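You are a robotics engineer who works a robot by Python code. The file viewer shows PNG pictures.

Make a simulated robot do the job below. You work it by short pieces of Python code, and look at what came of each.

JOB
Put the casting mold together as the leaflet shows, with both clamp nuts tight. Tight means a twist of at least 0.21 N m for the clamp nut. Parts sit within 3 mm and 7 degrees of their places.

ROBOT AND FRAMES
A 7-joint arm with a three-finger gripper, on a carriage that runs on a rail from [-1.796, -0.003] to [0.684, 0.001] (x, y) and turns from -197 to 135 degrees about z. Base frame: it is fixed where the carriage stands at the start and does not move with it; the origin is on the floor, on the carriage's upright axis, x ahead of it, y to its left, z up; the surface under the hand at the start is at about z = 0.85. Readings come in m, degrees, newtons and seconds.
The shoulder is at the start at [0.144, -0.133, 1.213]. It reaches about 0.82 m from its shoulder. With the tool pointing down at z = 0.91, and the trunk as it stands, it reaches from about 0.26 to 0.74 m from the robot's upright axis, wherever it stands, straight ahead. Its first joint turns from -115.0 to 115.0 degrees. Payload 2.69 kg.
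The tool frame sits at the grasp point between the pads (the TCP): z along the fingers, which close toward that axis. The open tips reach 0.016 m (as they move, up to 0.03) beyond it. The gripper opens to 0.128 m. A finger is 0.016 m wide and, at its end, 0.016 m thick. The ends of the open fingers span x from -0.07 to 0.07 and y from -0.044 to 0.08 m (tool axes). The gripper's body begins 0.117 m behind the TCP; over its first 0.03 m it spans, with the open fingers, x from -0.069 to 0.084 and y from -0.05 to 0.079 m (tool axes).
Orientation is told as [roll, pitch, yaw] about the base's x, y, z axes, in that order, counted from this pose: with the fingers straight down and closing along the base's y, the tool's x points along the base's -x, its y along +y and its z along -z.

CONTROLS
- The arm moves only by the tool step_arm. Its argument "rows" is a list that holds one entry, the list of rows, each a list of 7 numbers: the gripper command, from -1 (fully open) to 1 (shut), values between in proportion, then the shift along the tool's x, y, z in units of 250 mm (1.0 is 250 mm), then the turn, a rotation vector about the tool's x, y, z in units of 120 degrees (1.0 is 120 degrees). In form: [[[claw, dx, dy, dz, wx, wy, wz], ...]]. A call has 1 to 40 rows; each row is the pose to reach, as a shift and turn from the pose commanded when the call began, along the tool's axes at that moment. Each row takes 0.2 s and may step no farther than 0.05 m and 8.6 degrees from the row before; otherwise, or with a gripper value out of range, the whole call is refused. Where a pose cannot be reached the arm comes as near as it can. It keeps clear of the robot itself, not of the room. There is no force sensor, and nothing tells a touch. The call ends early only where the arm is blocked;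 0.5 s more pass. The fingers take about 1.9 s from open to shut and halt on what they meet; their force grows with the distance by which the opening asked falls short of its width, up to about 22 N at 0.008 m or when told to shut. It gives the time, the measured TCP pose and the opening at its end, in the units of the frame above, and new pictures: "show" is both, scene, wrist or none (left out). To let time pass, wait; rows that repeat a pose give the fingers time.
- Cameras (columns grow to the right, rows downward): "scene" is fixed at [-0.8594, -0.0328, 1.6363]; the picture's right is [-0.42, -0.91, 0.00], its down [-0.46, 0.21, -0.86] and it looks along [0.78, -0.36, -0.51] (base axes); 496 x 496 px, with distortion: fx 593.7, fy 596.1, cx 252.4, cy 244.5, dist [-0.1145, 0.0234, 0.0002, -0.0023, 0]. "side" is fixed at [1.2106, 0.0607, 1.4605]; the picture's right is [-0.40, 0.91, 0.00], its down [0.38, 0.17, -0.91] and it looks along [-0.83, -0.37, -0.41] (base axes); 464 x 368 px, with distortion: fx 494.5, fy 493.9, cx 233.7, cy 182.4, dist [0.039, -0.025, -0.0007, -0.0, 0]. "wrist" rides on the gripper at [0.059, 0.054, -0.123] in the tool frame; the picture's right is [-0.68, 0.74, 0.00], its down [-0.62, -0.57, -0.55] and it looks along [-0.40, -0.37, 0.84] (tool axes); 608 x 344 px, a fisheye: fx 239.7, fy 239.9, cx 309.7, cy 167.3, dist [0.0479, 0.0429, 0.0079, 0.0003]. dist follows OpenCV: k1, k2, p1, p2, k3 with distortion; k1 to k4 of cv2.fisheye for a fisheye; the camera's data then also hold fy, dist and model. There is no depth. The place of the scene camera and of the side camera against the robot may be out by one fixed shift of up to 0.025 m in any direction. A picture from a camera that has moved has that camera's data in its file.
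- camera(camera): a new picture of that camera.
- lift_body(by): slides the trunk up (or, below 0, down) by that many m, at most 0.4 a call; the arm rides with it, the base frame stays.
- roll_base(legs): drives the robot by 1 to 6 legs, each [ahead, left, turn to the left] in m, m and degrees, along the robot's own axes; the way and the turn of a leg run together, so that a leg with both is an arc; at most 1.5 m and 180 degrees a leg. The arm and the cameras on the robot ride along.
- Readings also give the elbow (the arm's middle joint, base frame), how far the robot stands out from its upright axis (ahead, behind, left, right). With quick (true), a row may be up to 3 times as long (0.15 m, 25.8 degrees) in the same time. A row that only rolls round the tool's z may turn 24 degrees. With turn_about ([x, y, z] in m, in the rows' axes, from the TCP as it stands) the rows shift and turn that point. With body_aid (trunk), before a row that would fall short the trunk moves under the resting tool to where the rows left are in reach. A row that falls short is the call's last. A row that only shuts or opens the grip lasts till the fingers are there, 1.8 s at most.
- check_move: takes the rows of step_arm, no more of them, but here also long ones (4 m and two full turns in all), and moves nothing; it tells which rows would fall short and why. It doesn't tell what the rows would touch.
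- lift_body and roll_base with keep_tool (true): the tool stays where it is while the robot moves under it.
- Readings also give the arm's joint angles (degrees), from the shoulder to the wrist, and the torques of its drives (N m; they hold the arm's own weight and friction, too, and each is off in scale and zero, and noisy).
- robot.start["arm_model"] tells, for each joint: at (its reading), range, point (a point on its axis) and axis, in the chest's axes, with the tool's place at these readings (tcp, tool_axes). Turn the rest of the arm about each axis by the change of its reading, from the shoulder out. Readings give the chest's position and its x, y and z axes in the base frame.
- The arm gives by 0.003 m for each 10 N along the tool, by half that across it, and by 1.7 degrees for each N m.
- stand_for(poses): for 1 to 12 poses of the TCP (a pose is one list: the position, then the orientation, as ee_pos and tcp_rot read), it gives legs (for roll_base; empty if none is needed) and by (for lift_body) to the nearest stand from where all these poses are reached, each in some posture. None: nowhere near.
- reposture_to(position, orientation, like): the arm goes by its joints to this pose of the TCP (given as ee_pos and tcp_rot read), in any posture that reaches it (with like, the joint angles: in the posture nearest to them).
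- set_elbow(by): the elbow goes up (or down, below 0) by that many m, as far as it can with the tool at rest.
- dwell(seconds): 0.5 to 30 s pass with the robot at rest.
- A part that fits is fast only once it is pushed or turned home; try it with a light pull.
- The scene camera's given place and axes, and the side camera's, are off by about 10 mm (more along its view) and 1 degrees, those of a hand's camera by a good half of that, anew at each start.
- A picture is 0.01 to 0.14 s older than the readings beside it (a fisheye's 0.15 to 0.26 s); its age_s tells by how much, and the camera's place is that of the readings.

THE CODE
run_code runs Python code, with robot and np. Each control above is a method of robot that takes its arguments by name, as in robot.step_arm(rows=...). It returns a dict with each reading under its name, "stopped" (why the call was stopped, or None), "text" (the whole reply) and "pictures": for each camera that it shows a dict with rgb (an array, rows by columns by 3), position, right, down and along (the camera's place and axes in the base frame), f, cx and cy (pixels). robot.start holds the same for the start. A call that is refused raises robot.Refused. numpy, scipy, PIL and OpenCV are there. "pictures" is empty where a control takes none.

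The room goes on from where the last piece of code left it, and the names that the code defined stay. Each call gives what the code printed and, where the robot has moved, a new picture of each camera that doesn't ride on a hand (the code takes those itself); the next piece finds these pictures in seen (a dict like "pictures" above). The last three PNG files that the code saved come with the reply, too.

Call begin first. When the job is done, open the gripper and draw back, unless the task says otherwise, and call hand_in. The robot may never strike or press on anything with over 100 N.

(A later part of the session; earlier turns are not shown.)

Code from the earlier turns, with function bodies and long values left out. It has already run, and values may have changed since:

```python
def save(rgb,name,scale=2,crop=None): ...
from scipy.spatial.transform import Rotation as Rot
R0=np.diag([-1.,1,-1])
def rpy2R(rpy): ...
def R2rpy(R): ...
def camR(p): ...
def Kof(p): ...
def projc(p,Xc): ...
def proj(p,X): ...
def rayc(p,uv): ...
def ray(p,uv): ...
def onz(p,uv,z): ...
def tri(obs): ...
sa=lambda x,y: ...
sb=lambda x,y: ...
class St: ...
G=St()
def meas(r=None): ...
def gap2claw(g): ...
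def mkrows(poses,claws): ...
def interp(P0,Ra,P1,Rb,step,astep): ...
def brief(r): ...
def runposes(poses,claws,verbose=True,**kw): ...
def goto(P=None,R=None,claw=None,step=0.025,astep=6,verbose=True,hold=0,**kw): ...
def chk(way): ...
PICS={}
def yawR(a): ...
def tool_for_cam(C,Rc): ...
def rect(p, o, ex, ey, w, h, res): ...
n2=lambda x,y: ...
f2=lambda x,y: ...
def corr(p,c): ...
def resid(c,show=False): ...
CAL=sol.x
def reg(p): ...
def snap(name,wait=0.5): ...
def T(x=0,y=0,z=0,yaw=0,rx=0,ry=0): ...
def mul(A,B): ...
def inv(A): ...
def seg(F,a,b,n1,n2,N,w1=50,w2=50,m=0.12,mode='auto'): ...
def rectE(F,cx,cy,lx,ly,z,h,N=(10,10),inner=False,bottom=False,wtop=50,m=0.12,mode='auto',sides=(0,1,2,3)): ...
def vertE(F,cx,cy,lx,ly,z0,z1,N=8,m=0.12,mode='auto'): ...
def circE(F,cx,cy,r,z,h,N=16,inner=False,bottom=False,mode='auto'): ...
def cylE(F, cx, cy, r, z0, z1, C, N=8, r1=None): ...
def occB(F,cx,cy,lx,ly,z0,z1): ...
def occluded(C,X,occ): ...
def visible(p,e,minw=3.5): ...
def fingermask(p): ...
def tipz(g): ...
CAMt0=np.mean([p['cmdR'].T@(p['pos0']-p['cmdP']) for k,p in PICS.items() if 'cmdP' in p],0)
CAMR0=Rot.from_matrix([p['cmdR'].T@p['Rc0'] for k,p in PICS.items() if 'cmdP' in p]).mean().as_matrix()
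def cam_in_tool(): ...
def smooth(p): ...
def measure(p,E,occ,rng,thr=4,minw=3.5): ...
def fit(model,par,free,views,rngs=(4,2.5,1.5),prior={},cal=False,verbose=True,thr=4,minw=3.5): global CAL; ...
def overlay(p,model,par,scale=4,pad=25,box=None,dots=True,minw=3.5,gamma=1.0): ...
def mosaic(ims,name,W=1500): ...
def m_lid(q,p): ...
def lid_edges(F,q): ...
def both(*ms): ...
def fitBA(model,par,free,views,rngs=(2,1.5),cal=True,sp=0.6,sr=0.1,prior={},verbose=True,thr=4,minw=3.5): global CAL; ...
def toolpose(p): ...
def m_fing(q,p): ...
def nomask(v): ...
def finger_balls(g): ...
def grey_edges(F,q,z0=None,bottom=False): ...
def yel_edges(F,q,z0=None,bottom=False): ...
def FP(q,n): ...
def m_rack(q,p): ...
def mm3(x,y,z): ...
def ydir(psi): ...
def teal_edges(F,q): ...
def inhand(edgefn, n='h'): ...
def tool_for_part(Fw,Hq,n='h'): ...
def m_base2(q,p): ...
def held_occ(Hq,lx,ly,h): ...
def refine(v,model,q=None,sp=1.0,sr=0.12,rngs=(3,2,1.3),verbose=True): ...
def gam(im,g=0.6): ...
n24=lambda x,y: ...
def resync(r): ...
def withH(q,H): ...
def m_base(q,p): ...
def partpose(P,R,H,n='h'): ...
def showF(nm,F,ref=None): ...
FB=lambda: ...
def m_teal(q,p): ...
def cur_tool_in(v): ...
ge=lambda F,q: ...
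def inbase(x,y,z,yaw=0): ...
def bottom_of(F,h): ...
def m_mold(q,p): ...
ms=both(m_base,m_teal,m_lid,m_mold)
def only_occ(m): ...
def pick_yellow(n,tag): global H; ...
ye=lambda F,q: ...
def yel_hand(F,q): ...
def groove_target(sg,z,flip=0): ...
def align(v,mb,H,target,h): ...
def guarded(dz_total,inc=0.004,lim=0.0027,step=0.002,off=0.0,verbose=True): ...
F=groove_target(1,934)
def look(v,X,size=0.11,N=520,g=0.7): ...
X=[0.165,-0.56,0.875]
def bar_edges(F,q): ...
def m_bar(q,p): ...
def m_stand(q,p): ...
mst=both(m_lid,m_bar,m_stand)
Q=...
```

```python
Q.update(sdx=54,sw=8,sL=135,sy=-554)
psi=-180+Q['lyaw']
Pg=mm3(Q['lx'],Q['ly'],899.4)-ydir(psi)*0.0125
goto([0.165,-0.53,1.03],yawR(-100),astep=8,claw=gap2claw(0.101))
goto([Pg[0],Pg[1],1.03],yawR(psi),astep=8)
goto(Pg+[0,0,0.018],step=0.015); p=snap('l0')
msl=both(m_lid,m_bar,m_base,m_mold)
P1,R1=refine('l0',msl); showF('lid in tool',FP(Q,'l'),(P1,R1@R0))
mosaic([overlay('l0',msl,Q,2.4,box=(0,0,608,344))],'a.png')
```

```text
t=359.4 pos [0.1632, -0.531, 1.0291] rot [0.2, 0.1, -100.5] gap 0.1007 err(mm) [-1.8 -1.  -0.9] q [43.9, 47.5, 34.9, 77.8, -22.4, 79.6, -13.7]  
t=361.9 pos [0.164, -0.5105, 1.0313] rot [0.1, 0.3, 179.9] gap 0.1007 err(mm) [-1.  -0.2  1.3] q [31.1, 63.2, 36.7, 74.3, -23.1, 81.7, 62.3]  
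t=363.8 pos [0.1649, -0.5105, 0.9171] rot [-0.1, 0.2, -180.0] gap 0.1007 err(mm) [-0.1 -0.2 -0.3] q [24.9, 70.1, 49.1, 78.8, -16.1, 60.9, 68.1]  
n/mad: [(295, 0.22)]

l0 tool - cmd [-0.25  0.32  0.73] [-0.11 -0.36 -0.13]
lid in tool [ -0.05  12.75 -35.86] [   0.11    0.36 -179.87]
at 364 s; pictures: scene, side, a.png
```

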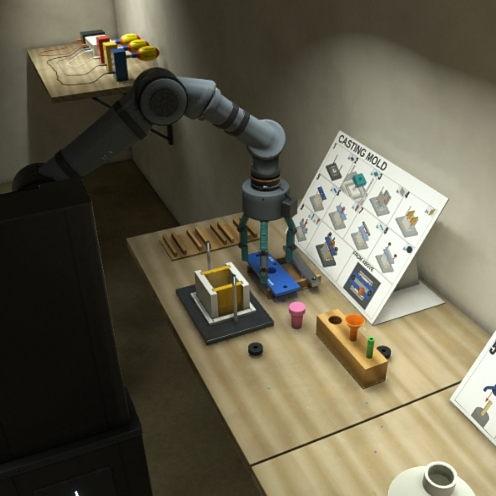

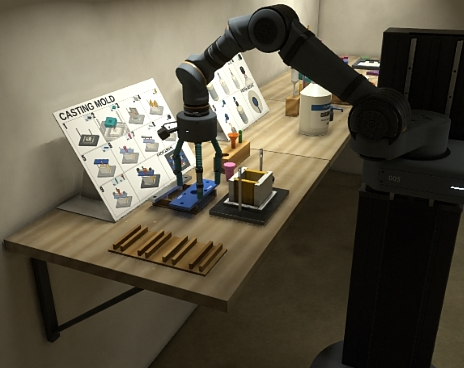

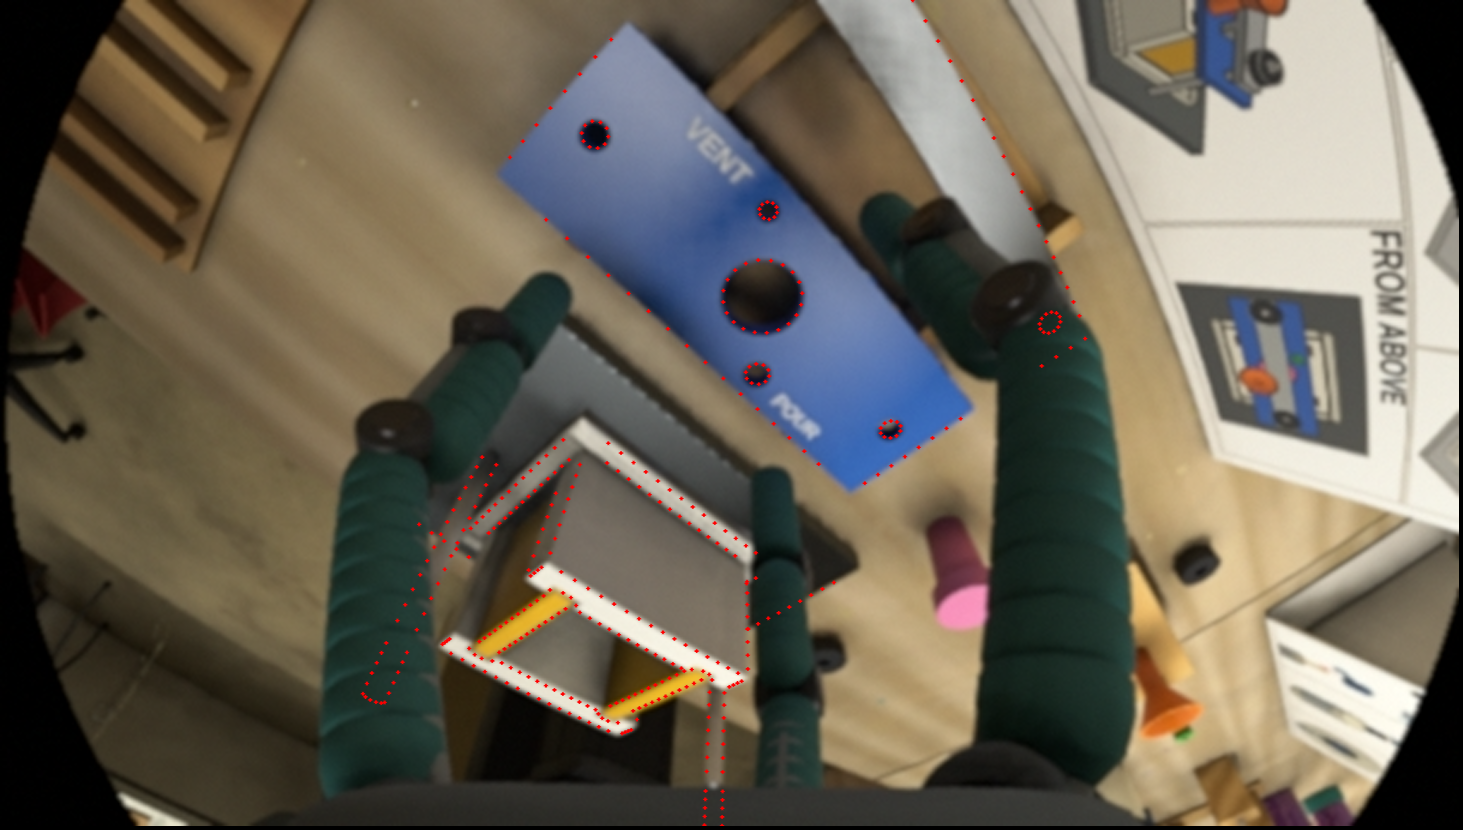

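```python
goto(Pg+mm3(0.1,-0.2,-0.7),step=0.005); t0=G.last['joint torques']
goto(claw=1); gl=G.last['finger_gap']; print(t0,G.last['joint torques']); p=snap('l1')
P1,R1=refine('l1',both(m_bar,m_base,m_mold))
le=lambda F,q:lid_edges(F,q)
H=dict(Q,hx=0,hy=12.6,hz=-17,hyaw=180,hrx=0,hry=0)
H=fit(inhand(le),H,['hx','hy','hz','hyaw','hrx','hry'],['l1'])
goto(G.pos+[0,0,0.008],step=0.003); p=snap('l2')
H=fit(inhand(le),H,['hx','hy','hz','hyaw','hrx','hry'],['l2'])
for d in ([0.02,0,0],[-0.02,0,0]): goto(G.pos+d,step=0.02)
p=snap('l3',4)
H=fit(inhand(le),H,['hx','hy','hz','hyaw','hrx','hry'],['l3'])
mosaic([overlay('l3',inhand(le),H,4,15)],'a.png')
```

```text
t=365.4 pos [0.1659, -0.5108, 0.8985] rot [-0.1, 0.2, -180.0] gap 0.101 err(mm) [ 0.8 -0.3 -0.2] q [24.3, 70.7, 51.6, 78.9, -15.2, 57.9, 69.1]  
t=366.5 pos [0.1652, -0.5094, 0.9004] rot [-0.2, -0.1, -179.9] gap 0.0846 err(mm) [0.1 1.1 1.7] q [24.5, 70.3, 51.3, 78.7, -15.7, 58.6, 69.2]  
[-0.43, 0.27, -14.32, -3.97, -0.12, 0.13, 0.05] [-0.04, -0.37, -11.77, -3.79, 0.3, -0.2, 0.01]
n/mad: [(181, 0.21)]

l1 tool - cmd [-0.09  0.89  3.02] [-0.01 -0.1  -0.07]
n/mad: [(82, 0.23)]
hx=-0.19(0.14), hy=12.74(0.14), hz=-18.74(0.31), hyaw=179.96(0.15), hrx=-1.37(0.82), hry=-0.12(0.31)
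t=368.0 pos [0.1644, -0.5119, 0.9061] rot [-0.3, -0.1, -179.9] gap 0.0846 err(mm) [-0.7 -1.4 -0.6] q [24.8, 70.1, 50.5, 78.7, -16.0, 59.6, 68.9]  
n/mad: [(84, 0.27)]
hx=-0.28(0.15), hy=12.71(0.16), hz=-19.03(0.36), hyaw=180.06(0.17), hrx=-1.12(0.79), hry=0.13(0.34)
t=369.3 pos [0.1851, -0.5106, 0.9073] rot [-0.3, -0.1, -179.9] gap 0.0846 err(mm) [-0.  -0.1  0.6] q [23.7, 68.7, 50.9, 78.1, -16.1, 59.9, 71.2]  
t=369.9 pos [0.1651, -0.511, 0.9074] rot [-0.3, 0.0, -180.0] gap 0.0846 err(mm) [-0.  -0.5  0.7] q [24.9, 70.1, 50.5, 78.8, -15.8, 59.5, 68.8]  
n/mad: [(83, 0.23)]
hx=-0.21(0.16), hy=12.77(0.15), hz=-18.81(0.36), hyaw=179.98(0.17), hrx=-1.29(0.85), hry=-0.08(0.35)
at 374 s; pictures: scene, side, a.png
```

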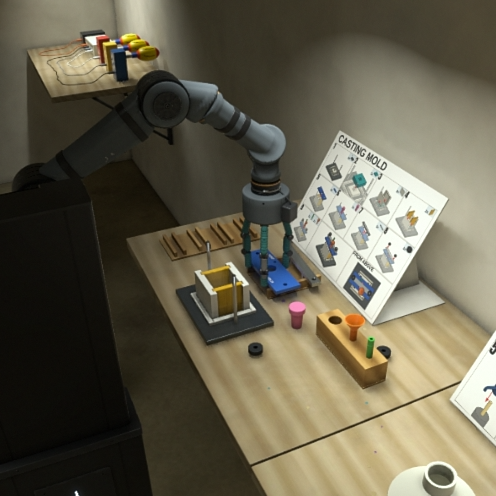

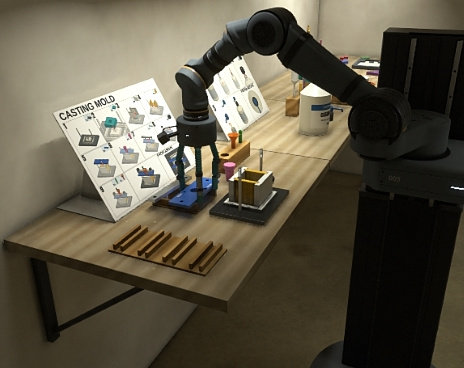

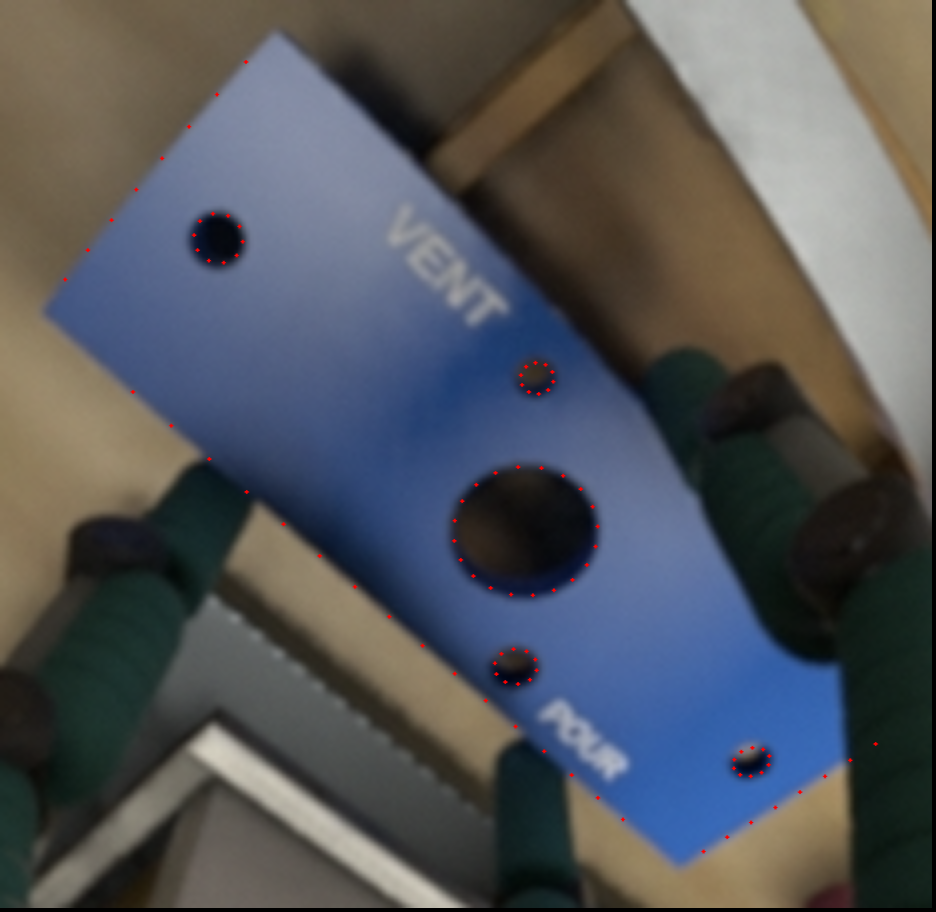

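```python
def lid_hand(F,q):
    E=rectE(F,0,0,q['lL'],q['lW'],0,6,(24,10),mode='top',m=0.05)
    for sg in(-1,1): E+=circE(F,sg*q['lhx'],0,q['lhr'],0,6,16,inner=True,mode='top')
    E+=circE(F,0,0,q['lcr'],0,6,24,inner=True,mode='top')+circE(F,q['lpx'],q['lpy'],q['lpr'],0,6,12,inner=True,mode='top')+circE(F,q['lvx'],q['lvy'],q['lvr'],0,6,12,inner=True,mode='top')
    return E
goto([G.pos[0],G.pos[1],1.035],step=0.012)
P,R=tool_for_part(inbase(0,0,1000),dict(H,hrx=0,hry=0))
goto([P[0],P[1],1.035],R,step=0.012); p=snap('l4')
H=fit(inhand(lid_hand),H,['hx','hy','hz','hyaw','hrx','hry','lhr','lcr','lpr','lvr'],['l2','l3','l4'],rngs=(2,1.3))
assert abs(G.last['finger_gap']-gl)<0.001
P,R=tool_for_part(inbase(0,0,997),dict(H,hrx=0,hry=0))
goto(P,R,step=0.006); p=snap('l5')
mb=both(m_base,m_mold,m_bar,held_occ(H,174,60.6,8))
e,Fb=align('l5',mb,H,inbase(0,0,985),8)
mosaic([overlay('l5',both(mb,inhand(lid_hand)),withH(Q,H),4,box=(150,0,500,270))],'a.png')
```

```text
t=376.5 pos [0.1637, -0.5111, 1.0345] rot [-0.3, -0.1, -179.9] gap 0.0846 err(mm) [-1.4 -0.6 -0.5] q [32.2, 61.7, 35.9, 74.6, -23.7, 82.5, 62.2]  
t=379.5 pos [0.1149, -0.3707, 1.0342] rot [-0.3, -0.1, -179.9] gap 0.0846 err(mm) [ 0.7 -0.6 -0.8] q [18.3, 88.2, 17.8, 105.8, -18.1, 66.3, 55.2]  
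n/mad: [(122, 0.15), (122, 0.16), (113, 0.25)]
hx=-0.20(0.05), hy=12.51(0.06), hz=-19.09(0.13), hyaw=180.12(0.07), hrx=-0.97(0.41), hry=-0.09(0.13), lhr=4.36(0.07), lcr=13.13(0.07), lpr=4.57(0.11), lvr=3.15(0.08)
t=381.0 pos [0.1156, -0.37, 1.016] rot [-0.3, -0.1, -179.9] gap 0.0846 err(mm) [ 1.4  0.4 -0.1] q [17.4, 89.0, 20.0, 107.3, -16.8, 61.9, 56.6]  
n/mad: [(58, 0.38)]

l5 tool - cmd [ 0.88 -1.46  3.08] [ 0.1  -0.04  0.03]
bottom/target [ 0.92 -1.55  7.05] [-0.87 -0.13  0.03]
at 382 s; pictures: scene, side, a.png
```

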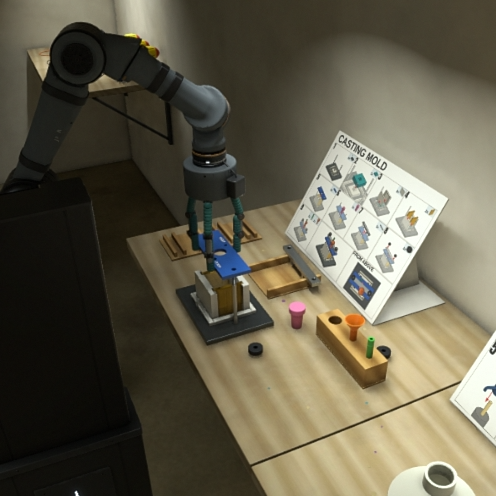

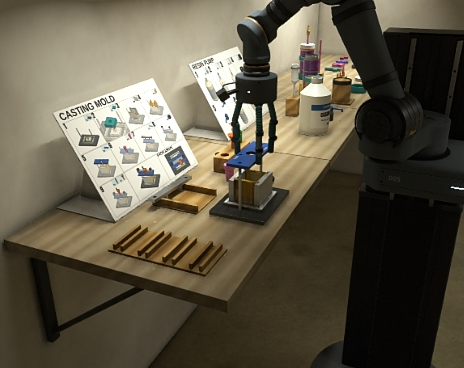

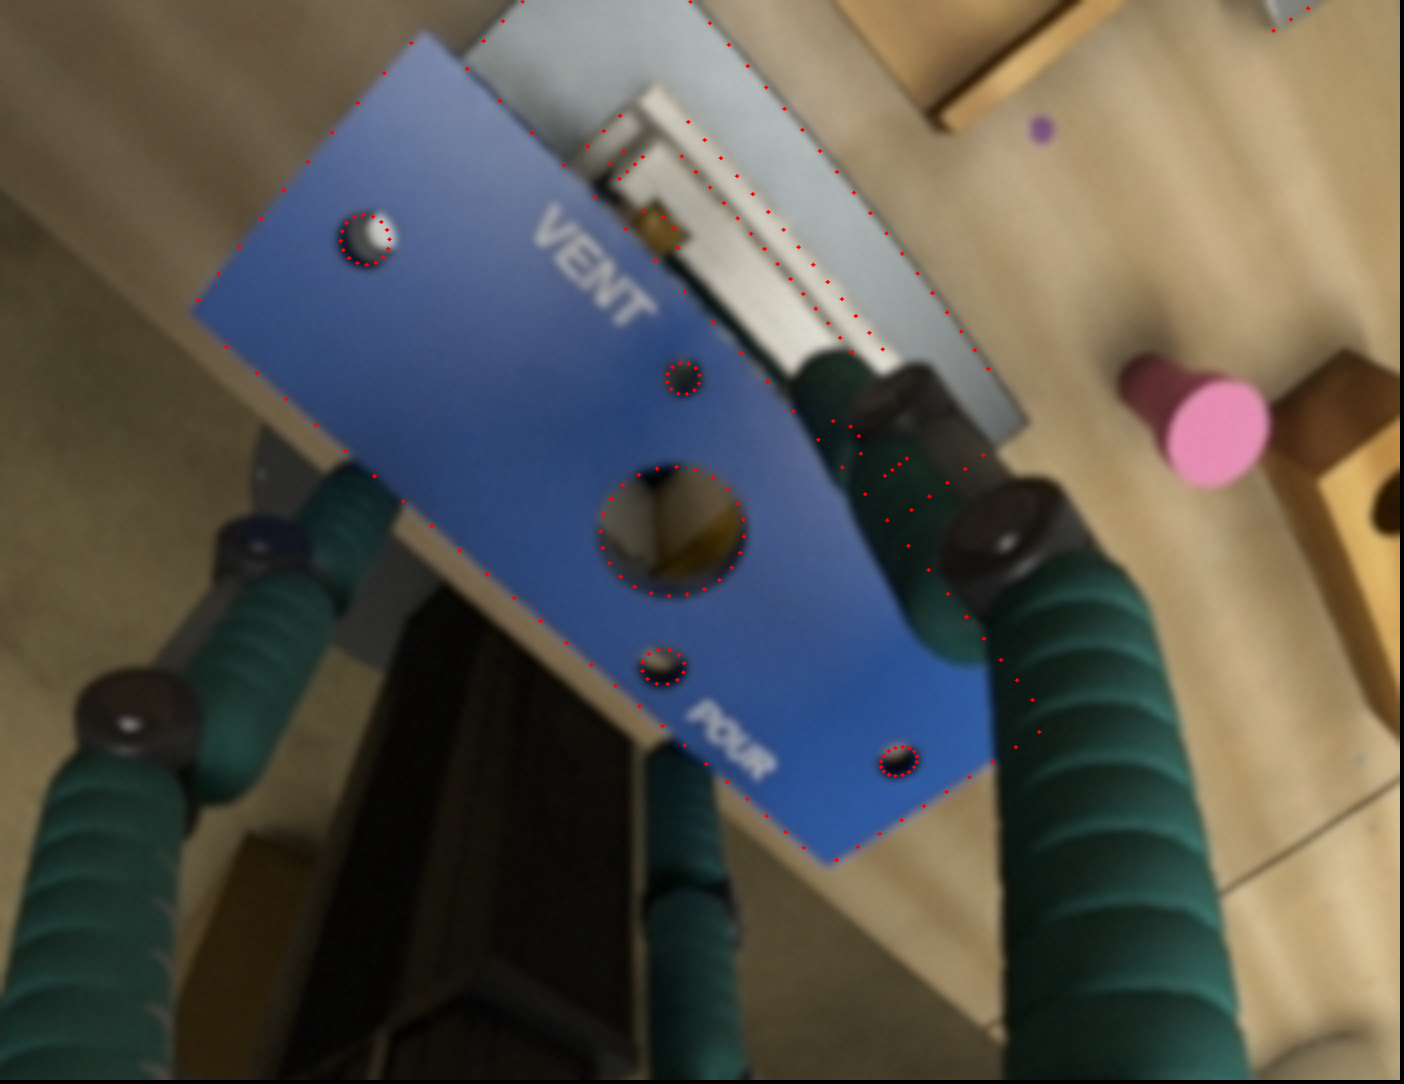

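```python
def pink_edges(F,q,p):
    E=circE(F,0,0,q['kr'],0,q['kh'],32,mode='top')+cylE(F,0,0,q['kr1'],-q['kh']-3,-q['kH']+3,p['position'],10,r1=q['kr2'])+circE(F,0,0,q['kr2'],-q['kH'],30,24,bottom=True,mode='sil')
    E+=circE(F,0,0,q['kr'],-q['kh'],q['kh'],32,bottom=True,mode='sil')
    return E
def pink_occ(F,q): return [occB(F,0,0,1.7*q['kr'],1.7*q['kr'],-q['kh']+.5,-.5),occB(mul(F,T(0,0,0,45)),0,0,1.7*q['kr'],1.7*q['kr'],-q['kh']+.5,-.5)]
def m_pink(q,p):
    F=FP(q,'k'); E=pink_edges(F,q,p); o=[occB(F,0,0,1.4*q['kr'],1.4*q['kr'],-q['kh']+.5,-.5),occB(mul(F,T(0,0,0,45)),0,0,1.4*q['kr'],1.4*q['kr'],-q['kh']+.5,-.5)]; return E,o
Q.update(kx=-5.5,ky=-501,kz=900,kyaw=0,kr=15.5,kh=10,kH=48,kr1=12,kr2=10)
KV=['A0','B1','B3','A2','n2','n3','t3','t4','t5','a3','a5','l0','C2','C3','G128']
Q=fit(m_pink,Q,['kx','ky','kz','kr'],KV,rngs=(4,2.5))
Q=fit(m_pink,Q,['kx','ky','kz','kr','kh','kH','kr1','kr2'],KV,rngs=(2.5,1.5,1.2))
def m_stand(q,p):
    F=T(q['sx'],q['sy'],q['sz'],q['syaw']); E=[]
    for sg in(-1,1): E+=rectE(F,sg*q['sdx'],0,q['sw'],q['sL'],0,18,(2,30),wtop=q['sw'],m=0.03,mode='top',sides=(2,3))+rectE(F,sg*q['sdx'],0,q['sw'],q['sL'],0,18,(2,30),wtop=q['sw'],m=0.35,mode='top',sides=(0,1))
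    return E,[]
Q['syaw']=0.2
def lid_old_occ(q,p): return [],[occB(T(165.09,-522.85,882.3,0.24),0,0,176,62,-8,0)]
Q=fit(both(m_stand,lid_old_occ,only_occ(m_bar)),Q,['sx','sy','sz','sdx','sw','sL','syaw'],['n2','n3','A2','A0','y0','b0','l0'],rngs=(3,1.5,1.2))
mosaic([overlay(v,m_pink,Q,7,8) for v in ['n2','n3','t4','t3','l0','A0']]+[overlay(v,both(m_stand,only_occ(m_bar)),Q,3,8) for v in ['n3','l5']],'a.png')
```

```text
n/mad: [(56, 0.54), (56, 0.37), (42, 0.5), (48, 0.43), (67, 0.33), (64, 0.44), (65, 0.39), (65, 0.3), (63, 0.56), (61, 0.41), (63, 0.33), (19, 0.65), (62, 0.32), (59, 0.38), (56, 0.43)]
kx=-4.66(0.16), ky=-500.26(0.07), kz=902.60(0.18), kr=16.96(0.04)
n/mad: [(54, 0.21), (53, 0.19), (40, 0.39), (51, 0.28), (66, 0.15), (60, 0.34), (64, 0.16), (66, 0.15), (62, 0.17), (60, 0.14), (63, 0.14), (19, 0.13), (62, 0.23), (60, 0.17), (56, 0.25)]
kx=-5.16(0.16), ky=-500.32(0.06), kz=902.36(0.18), kr=16.99(0.06), kh=10.87(0.30), kH=50.11(0.26), kr1=12.83(0.21), kr2=10.72(0.12)
n/mad: [(43, 0.11), (47, 0.16), (45, 0.15), (41, 0.18), (30, 0.14), (37, 0.14), (29, 0.35)]
sx=165.14(0.10), sy=-554.85(0.26), sz=873.65(0.16), sdx=53.95(0.08), sw=7.54(0.14), sL=134.35(0.52), syaw=0.17(0.14)
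at 382 s; pictures: a.png
```

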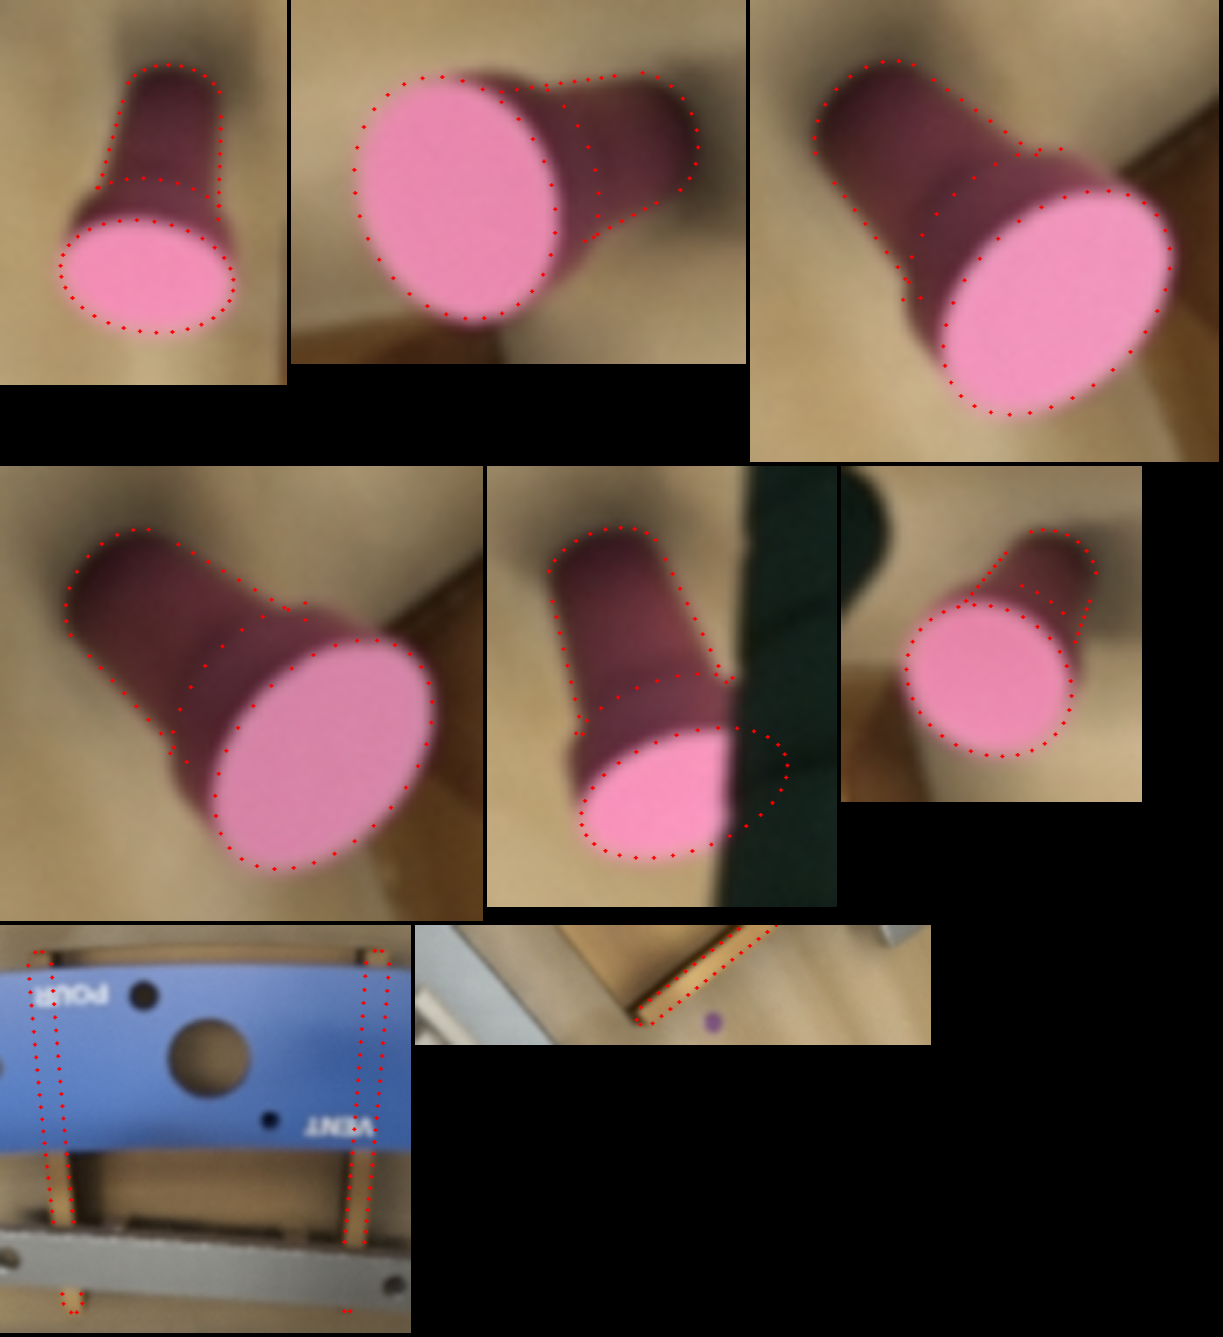

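```python
def blend(p,wc=1.0):
    if 'raw' not in p: p['raw']=(p['pos0'].copy(),p['Rc0'].copy())
    c,Rc=p['raw']; Rt=Rc@CAMR0.T; Pt=c-Rt@CAMt0
    P=(Pt+p['P']+np.array([0,0,0.0008])+wc*p['cmdP'])/(2+wc); R=Rot.from_matrix([Rt,p['R'],p['cmdR']]).mean(weights=[1,1,0.3*wc]).as_matrix()
    p['pos0']=P+R@CAMt0; p['Rc0']=R@CAMR0; p.update(corr(p,CAL)); return P,R
def align(v,mb,H,target,h,wc=1.0,sp=0.5):
    Pb,Rb=blend(PICS[v],wc); print('blend-cmd',np.round((Pb-PICS[v]['cmdP'])*1000,2))
    P1,R1=refine(v,mb,sp=sp,sr=0.08); Fb=bottom_of(partpose(P1,R1,H),h); showF('bottom/target',Fb,target)
    return target[0]-Fb[0],Fb
def m_rodtops(q,p):
    F=FB(); return circE(F,q['rodx'],0,2.9,q['rodz'],1,16,mode='always')+circE(F,-q['rodx'],0,2.9,q['rodz'],1,16,mode='always'),[]
H.update(hrx=-0.4)
mb=both(m_base,m_mold,m_bar,m_pink,m_stand,held_occ(H,174,60.6,8))
e,Fb=align('l5',mb,H,inbase(0,0,985),8)
def holeview(v,Hq,hx,r=16):
    p=PICS[v]; P,R=toolpose(p); F=partpose(P,R,Hq); ims=[]
    for sg in(1,-1):
        u,w=proj(p,mul(F,T(sg*hx,0,0))[0])[0].astype(int); bx=(u-r,w-r,u+r,w+r)
        ims+= [gam(overlay(v,m_rodtops,Q,11,box=bx,dots=d),0.8) for d in(False,True)]
    return ims
mosaic(holeview('l5',H,72)+[overlay('l5',mb,Q,3,box=(150,0,550,270))],'a.png')
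```

```text
blend-cmd [ 0.74 -0.18  1.03]
n/mad: [(148, 0.27)]

l5 tool - cmd [ 0.63 -0.04  0.99] [0.25 0.01 0.14]
bottom/target [0.67 0.02 4.94] [-0.15 -0.08  0.14]
at 382 s; pictures: a.png
```

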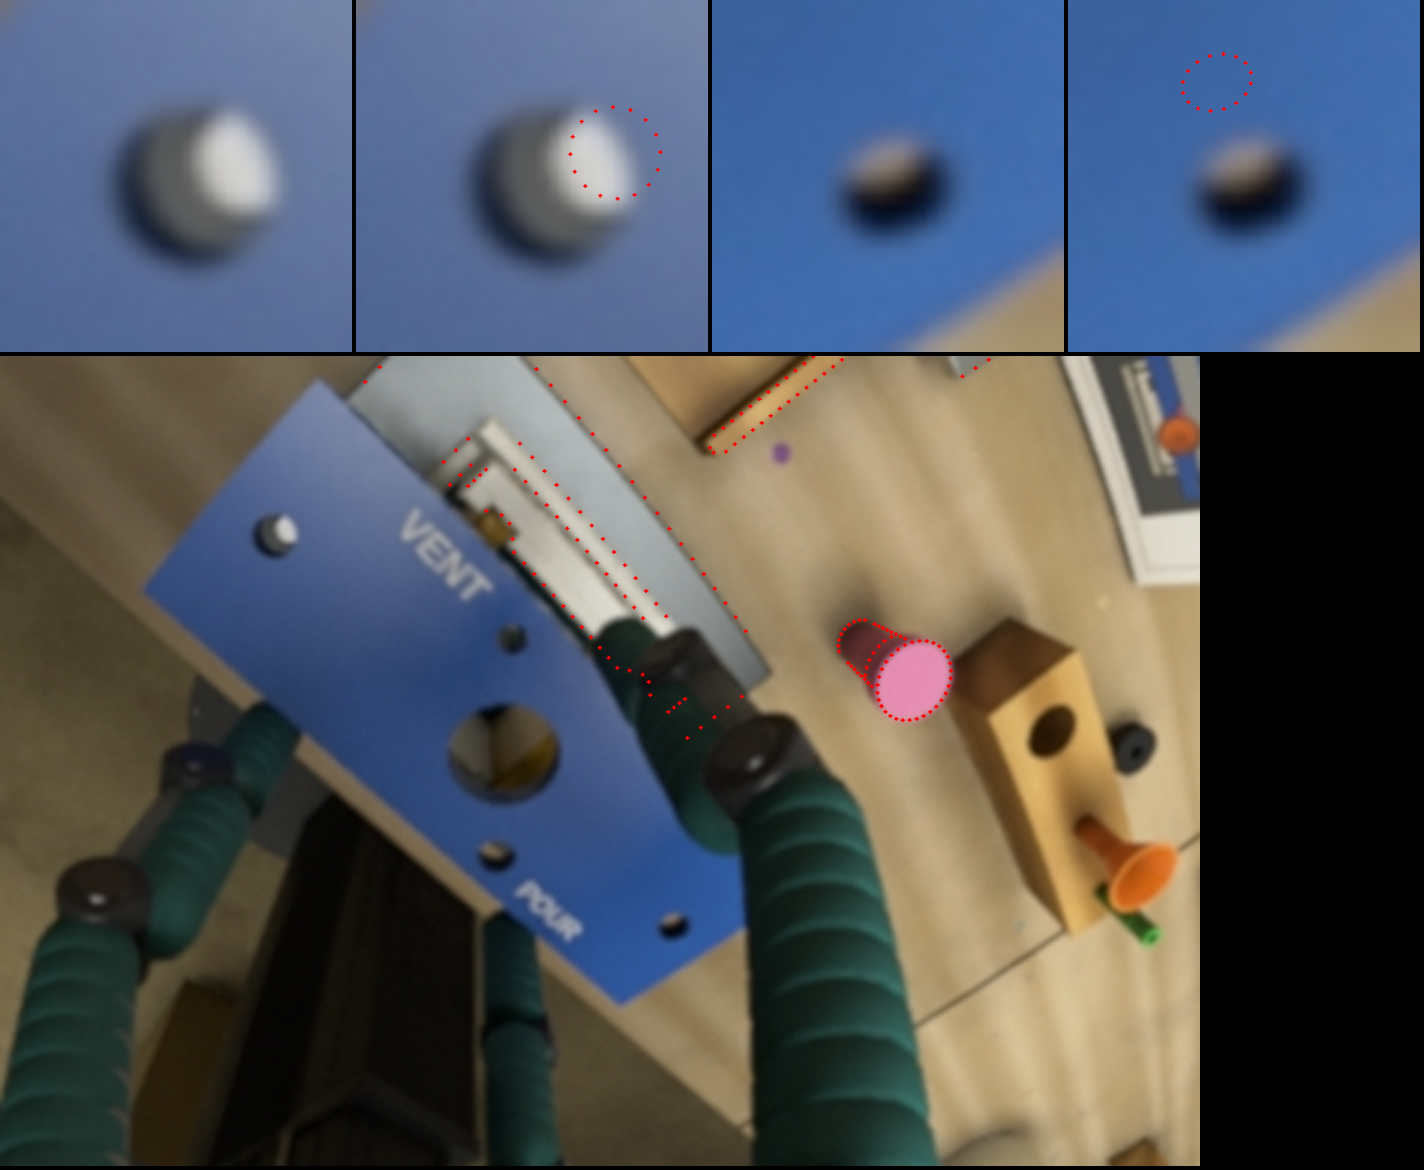

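```python
def m_rodtops(q,p):
    F=FB(); return circE(F,q['r1x'],q['r1y'],q['tipr'],q['tipz'],1,16,mode='always')+circE(F,q['r2x'],q['r2y'],q['tipr'],q['tipz'],1,16,mode='always'),[]
Q.update(r1x=72.1,r1y=0,r2x=-72.1,r2y=0,tipr=3.0,tipz=983.5)
RV=['m0','m1','m3','b3','b6','y4','y9','z4','n1','t9','A0','B1','G128','t3']
Q=fit(m_rodtops,Q,['r1x','r1y','r2x','r2y','tipr','tipz'],RV,rngs=(1.5,1.2),thr=20)
ims=[]
for v in RV:
    for sg in(1,-1):
        p=PICS[v]; u,w=proj(p,inbase(sg*72,0,983.5)[0])[0].astype(int)
        if 12<u<595 and 12<w<330 and not fingermask(p)[w,u]: ims.append(overlay(v,m_rodtops,Q,9,box=(u-12,w-12,u+12,w+12)))
mosaic(ims+holeview('l5',H,72)[:2],'a.png')
```

```text
n/mad: [(27, 0.31), (27, 0.26), (18, 0.25), (27, 0.09), (29, 0.43), (16, 0.25), (16, 0.08), (16, 0.41), (28, 0.34), (16, 0.19), (31, 0.18), (28, 0.61), (16, 0.56), (0, None)]
r1x=72.06(0.07), r1y=0.03(0.06), r2x=-71.72(0.16), r2y=0.06(0.11), tipr=2.99(0.04), tipz=984.29(0.19)
at 382 s; pictures: a.png
```

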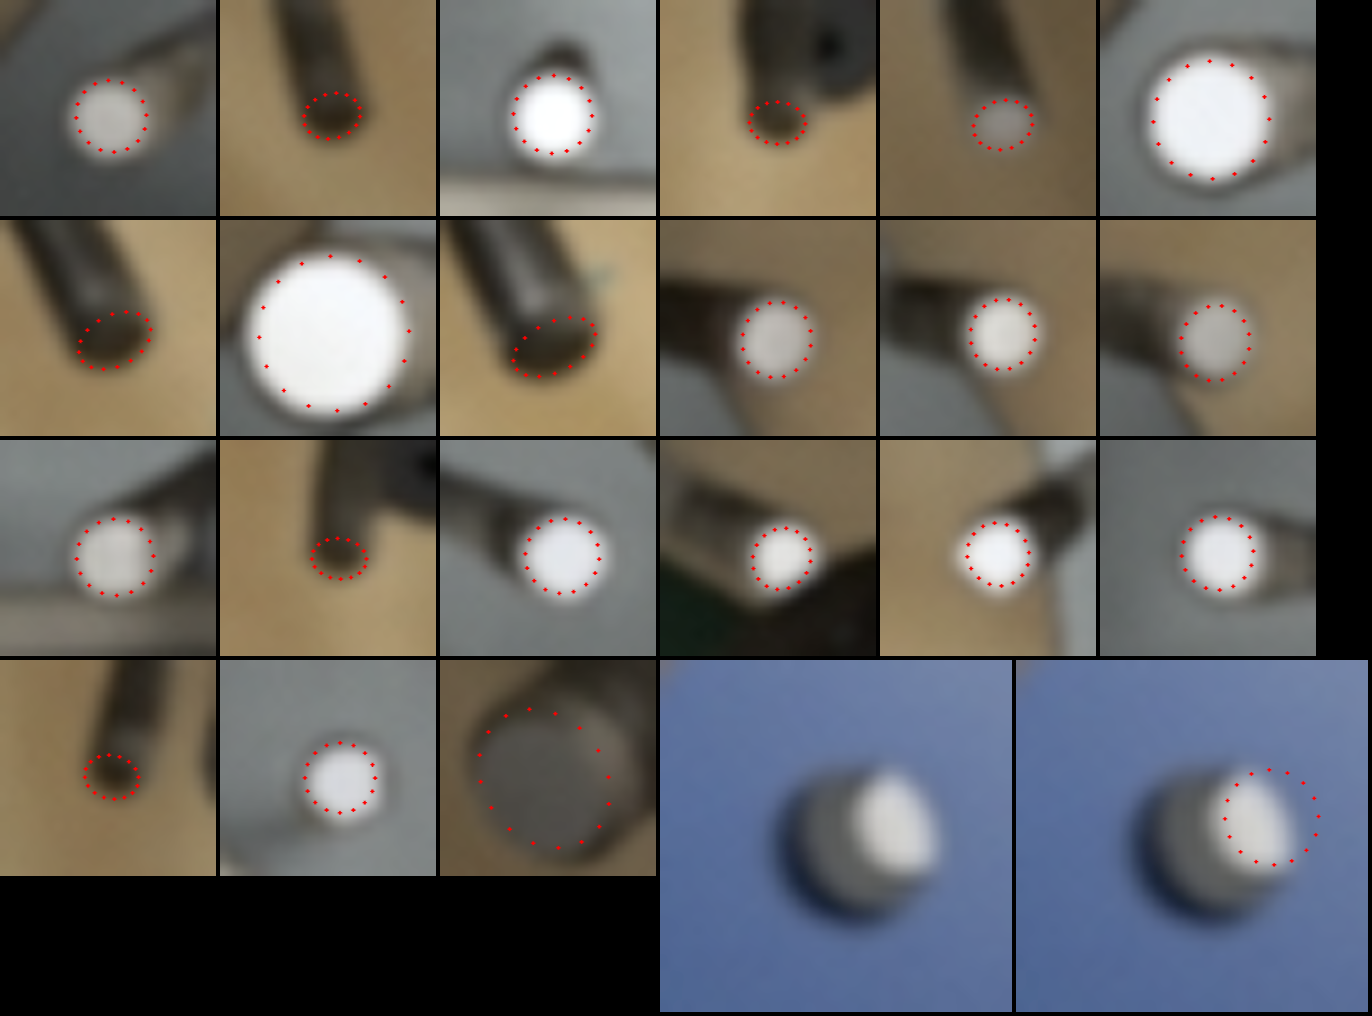

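```python
goto(G.pos+mm3(-0.6,0.45,-4.0),step=0.002); p=snap('l6')
e,Fb=align('l6',mb,H,inbase(0,0,985),8); print(G.last['joint torques'])
mosaic(holeview('l6',H,72),'a.png')
```

```text
t=382.4 pos [0.1136, -0.3697, 1.0112] rot [-0.2, 0.1, 179.7] gap 0.0846 err(mm) [-0.   0.3 -0.9] q [17.2, 89.4, 20.6, 107.7, -16.4, 60.7, 57.3]  
blend-cmd [ 0.21 -0.51  0.18]
n/mad: [(143, 0.22)]

l6 tool - cmd [-0.08 -0.    0.2 ] [ 0.22 -0.01 -0.27]
bottom/target [-0.72  0.5   0.15] [-0.18 -0.1  -0.27]
[0.23, 0.01, -9.98, -4.83, 0.03, 0.05, -0.01]
at 383 s; pictures: scene, side, a.png
```

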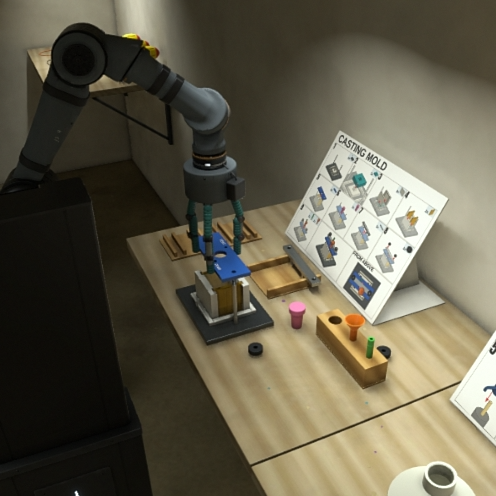

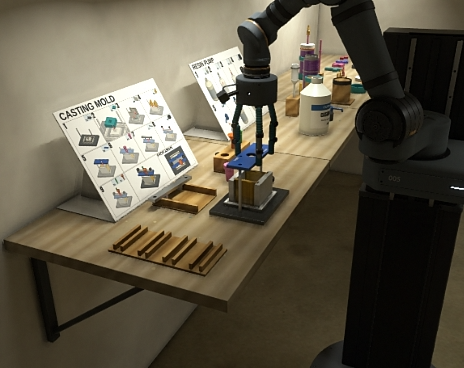

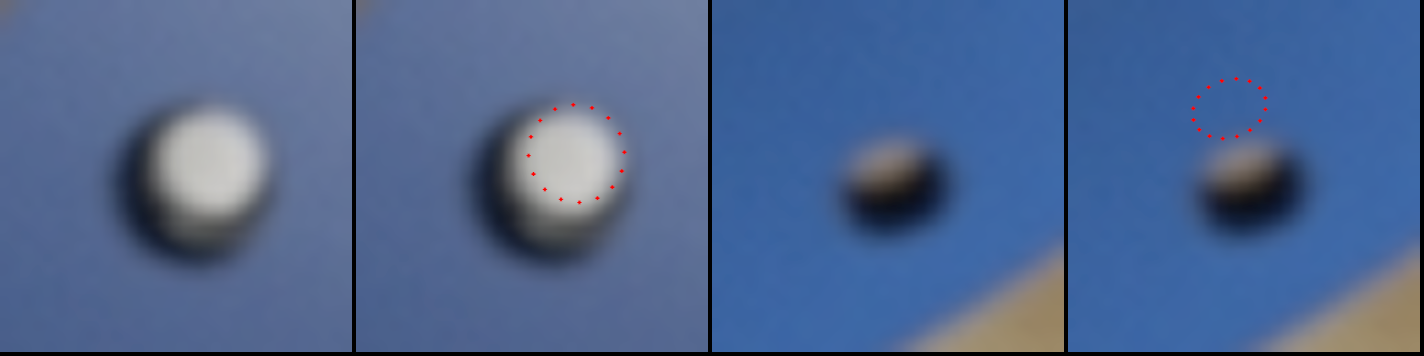

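```python
goto(G.pos+mm3(0.7,0.1,0),Rot.from_euler('z',0.25,degrees=True).as_matrix()@G.R,step=0.002)
ok=guarded(0.006,inc=0.0015,lim=0.002)
p=snap('l7'); e,Fb=align('l7',mb,H,inbase(0,0,979),8); print(G.last['joint torques'])
H2=fit(inhand(lid_hand),H,['hx','hy','hz','hyaw','hrx','hry'],['l7'],rngs=(2,1.3))
mosaic(holeview('l7',H,72),'a.png')
```

```text
t=383.4 pos [0.1142, -0.3695, 1.0108] rot [-0.2, 0.0, -179.8] gap 0.0846 err(mm) [-0.1  0.4 -1.3] q [17.1, 89.5, 20.4, 107.9, -16.4, 60.6, 56.9]  
z 1010.6 [-0.3 -0.2 -1.6] [-0.61, 0.55, -9.94, -4.41, 0.06, -0.08] 0.0846
z 1009.1 [ 1.1 -0.6 -0.6] [-0.33, 0.41, -10.08, -4.34, 0.06, -0.08] 0.0846
z 1007.6 [ 0.7 -0.1 -0.5] [-0.37, 0.52, -9.95, -4.62, 0.04, -0.03] 0.0846
z 1006.1 [-0.  -0.1  0.9] [-0.54, 0.67, -10.14, -4.34, 0.05, -0.05] 0.0846
blend-cmd [-0.26 -0.04  0.47]
n/mad: [(144, 0.22)]

l7 tool - cmd [0.33 0.25 0.45] [ 0.22 -0.03 -0.02]
bottom/target [0.51 0.85 0.4 ] [-0.18 -0.13  0.23]
[0.03, 0.03, -10.05, -4.66, -0.03, 0.07, -0.01]
n/mad: [(124, 0.22)]
hx=-0.28(0.10), hy=12.67(0.12), hz=-18.70(0.27), hyaw=180.15(0.13), hrx=-1.75(0.54), hry=-0.00(0.22)
at 386 s; pictures: scene, side, a.png
```

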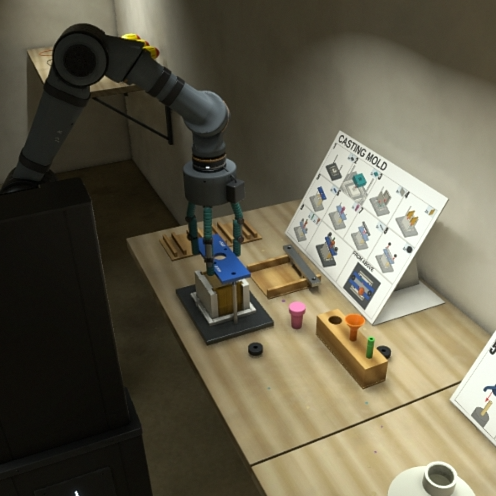

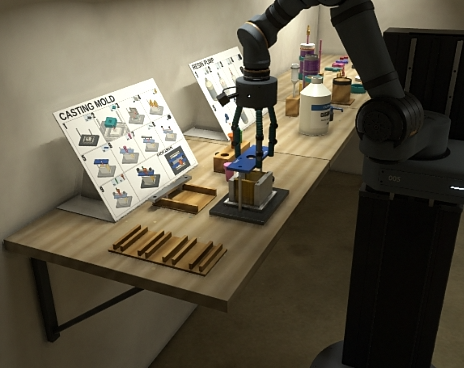

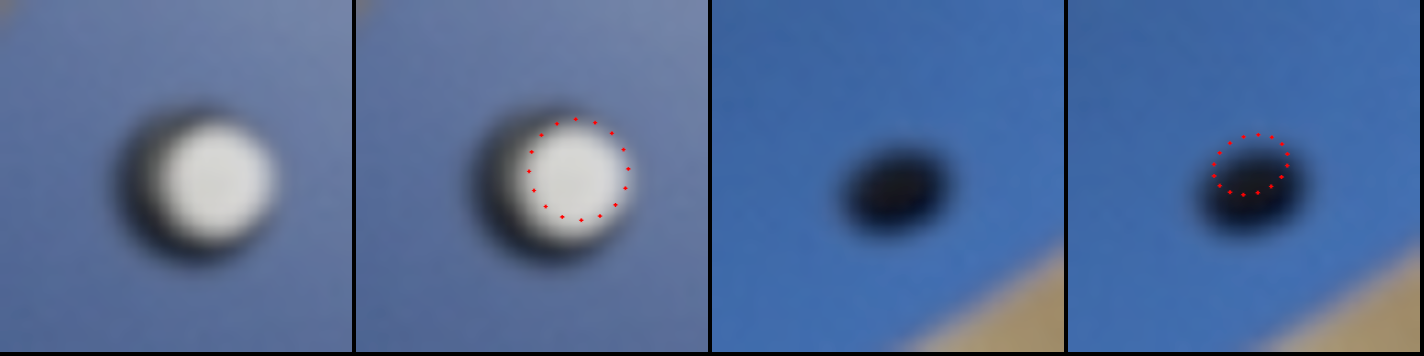

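```python
goto(G.pos+mm3(-0.2,-0.3,0),verbose=False)
ok=guarded(0.041,inc=0.005,lim=0.0025)
p=snap('l8'); e,Fb=align('l8',mb,H,inbase(0,0,934.5),8)
if ok:
    ok=guarded(-e[2]+0.0008,inc=0.0015,lim=0.002)
    p=snap('l9'); e,Fb=align('l9',mb,H,inbase(0,0,934.5),8,wc=0.2)
H2=fit(inhand(lid_hand),H,['hx','hy','hz','hyaw','hrx','hry'],[p],rngs=(2,1.3))
mosaic([overlay(p,both(mb,inhand(lid_hand)),withH(Q,H),4,box=(150,0,500,270))],'a.png')
```

```text
z 1001.1 [ 0.8  0.2 -0.7] [-0.54, 0.34, -10.17, -4.67, -0.01, -0.02] 0.0846
z 996.1 [ 0.3  1.7 -0.6] [-0.51, 0.45, -10.35, -4.18, 0.06, -0.05] 0.0846
z 991.1 [-0.7  1.2  1.2] [-0.46, 0.39, -10.32, -4.33, 0.03, -0.06] 0.0846
z 986.1 [0.1 1.1 0.1] [-0.4, 0.25, -10.18, -4.11, 0.08, -0.03] 0.0846
z 981.1 [ 0.6  0.5 -1. ] [-0.33, 0.65, -10.59, -4.12, 0.05, -0.08] 0.0846
z 976.1 [ 1.1 -0.  -0.2] [-0.48, 0.56, -10.64, -4.24, 0.06, -0.05] 0.0846
z 971.1 [ 0.1 -0.3 -0.2] [-0.65, 0.36, -10.46, -4.12, 0.07, -0.07] 0.0846
z 966.1 [0.2 0.2 0. ] [-0.6, 0.64, -10.87, -3.94, 0.07, -0.06] 0.0846
z 965.1 [0.2 0.3 1.1] [-0.41, 0.32, -10.45, -4.03, 0.05, -0.05] 0.0846
blend-cmd [0.41 0.   1.1 ]
n/mad: [(181, 0.26)]

l8 tool - cmd [-0.01 -0.03  0.59] [ 0.25  0.04 -0.02]
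bottom/target [-0.06  0.29  4.03] [-0.15 -0.05  0.23]
z 963.6 [ 1.  -0.7 -0.6] [-0.35, 0.17, -10.48, -4.15, 0.06, -0.08] 0.0846
z 962.1 [-0.8 -0.1 -0.4] [-0.58, 0.48, -10.67, -4.03, 0.05, -0.07] 0.0846
z 960.6 [-0.8 -0.5  0.7] [-0.15, 0.5, -9.77, -3.46, 0.03, -0.02] 0.0846
z 960.3 [-0.8 -0.2  0.9] [0.03, 0.35, -10.09, -3.47, -0.07, 0.1] 0.0846
blend-cmd [-0.81 -0.53  1.62]
n/mad: [(175, 0.2)]

l9 tool - cmd [-0.29 -0.19  0.94] [ 0.07  0.01 -0.03]
bottom/target [-0.33  0.04 -0.41] [-0.33 -0.08  0.22]
n/mad: [(120, 0.2)]
hx=-0.22(0.08), hy=12.61(0.12), hz=-18.94(0.23), hyaw=180.01(0.13), hrx=-0.65(0.58), hry=-0.11(0.21)
at 396 s; pictures: scene, side, a.png
```

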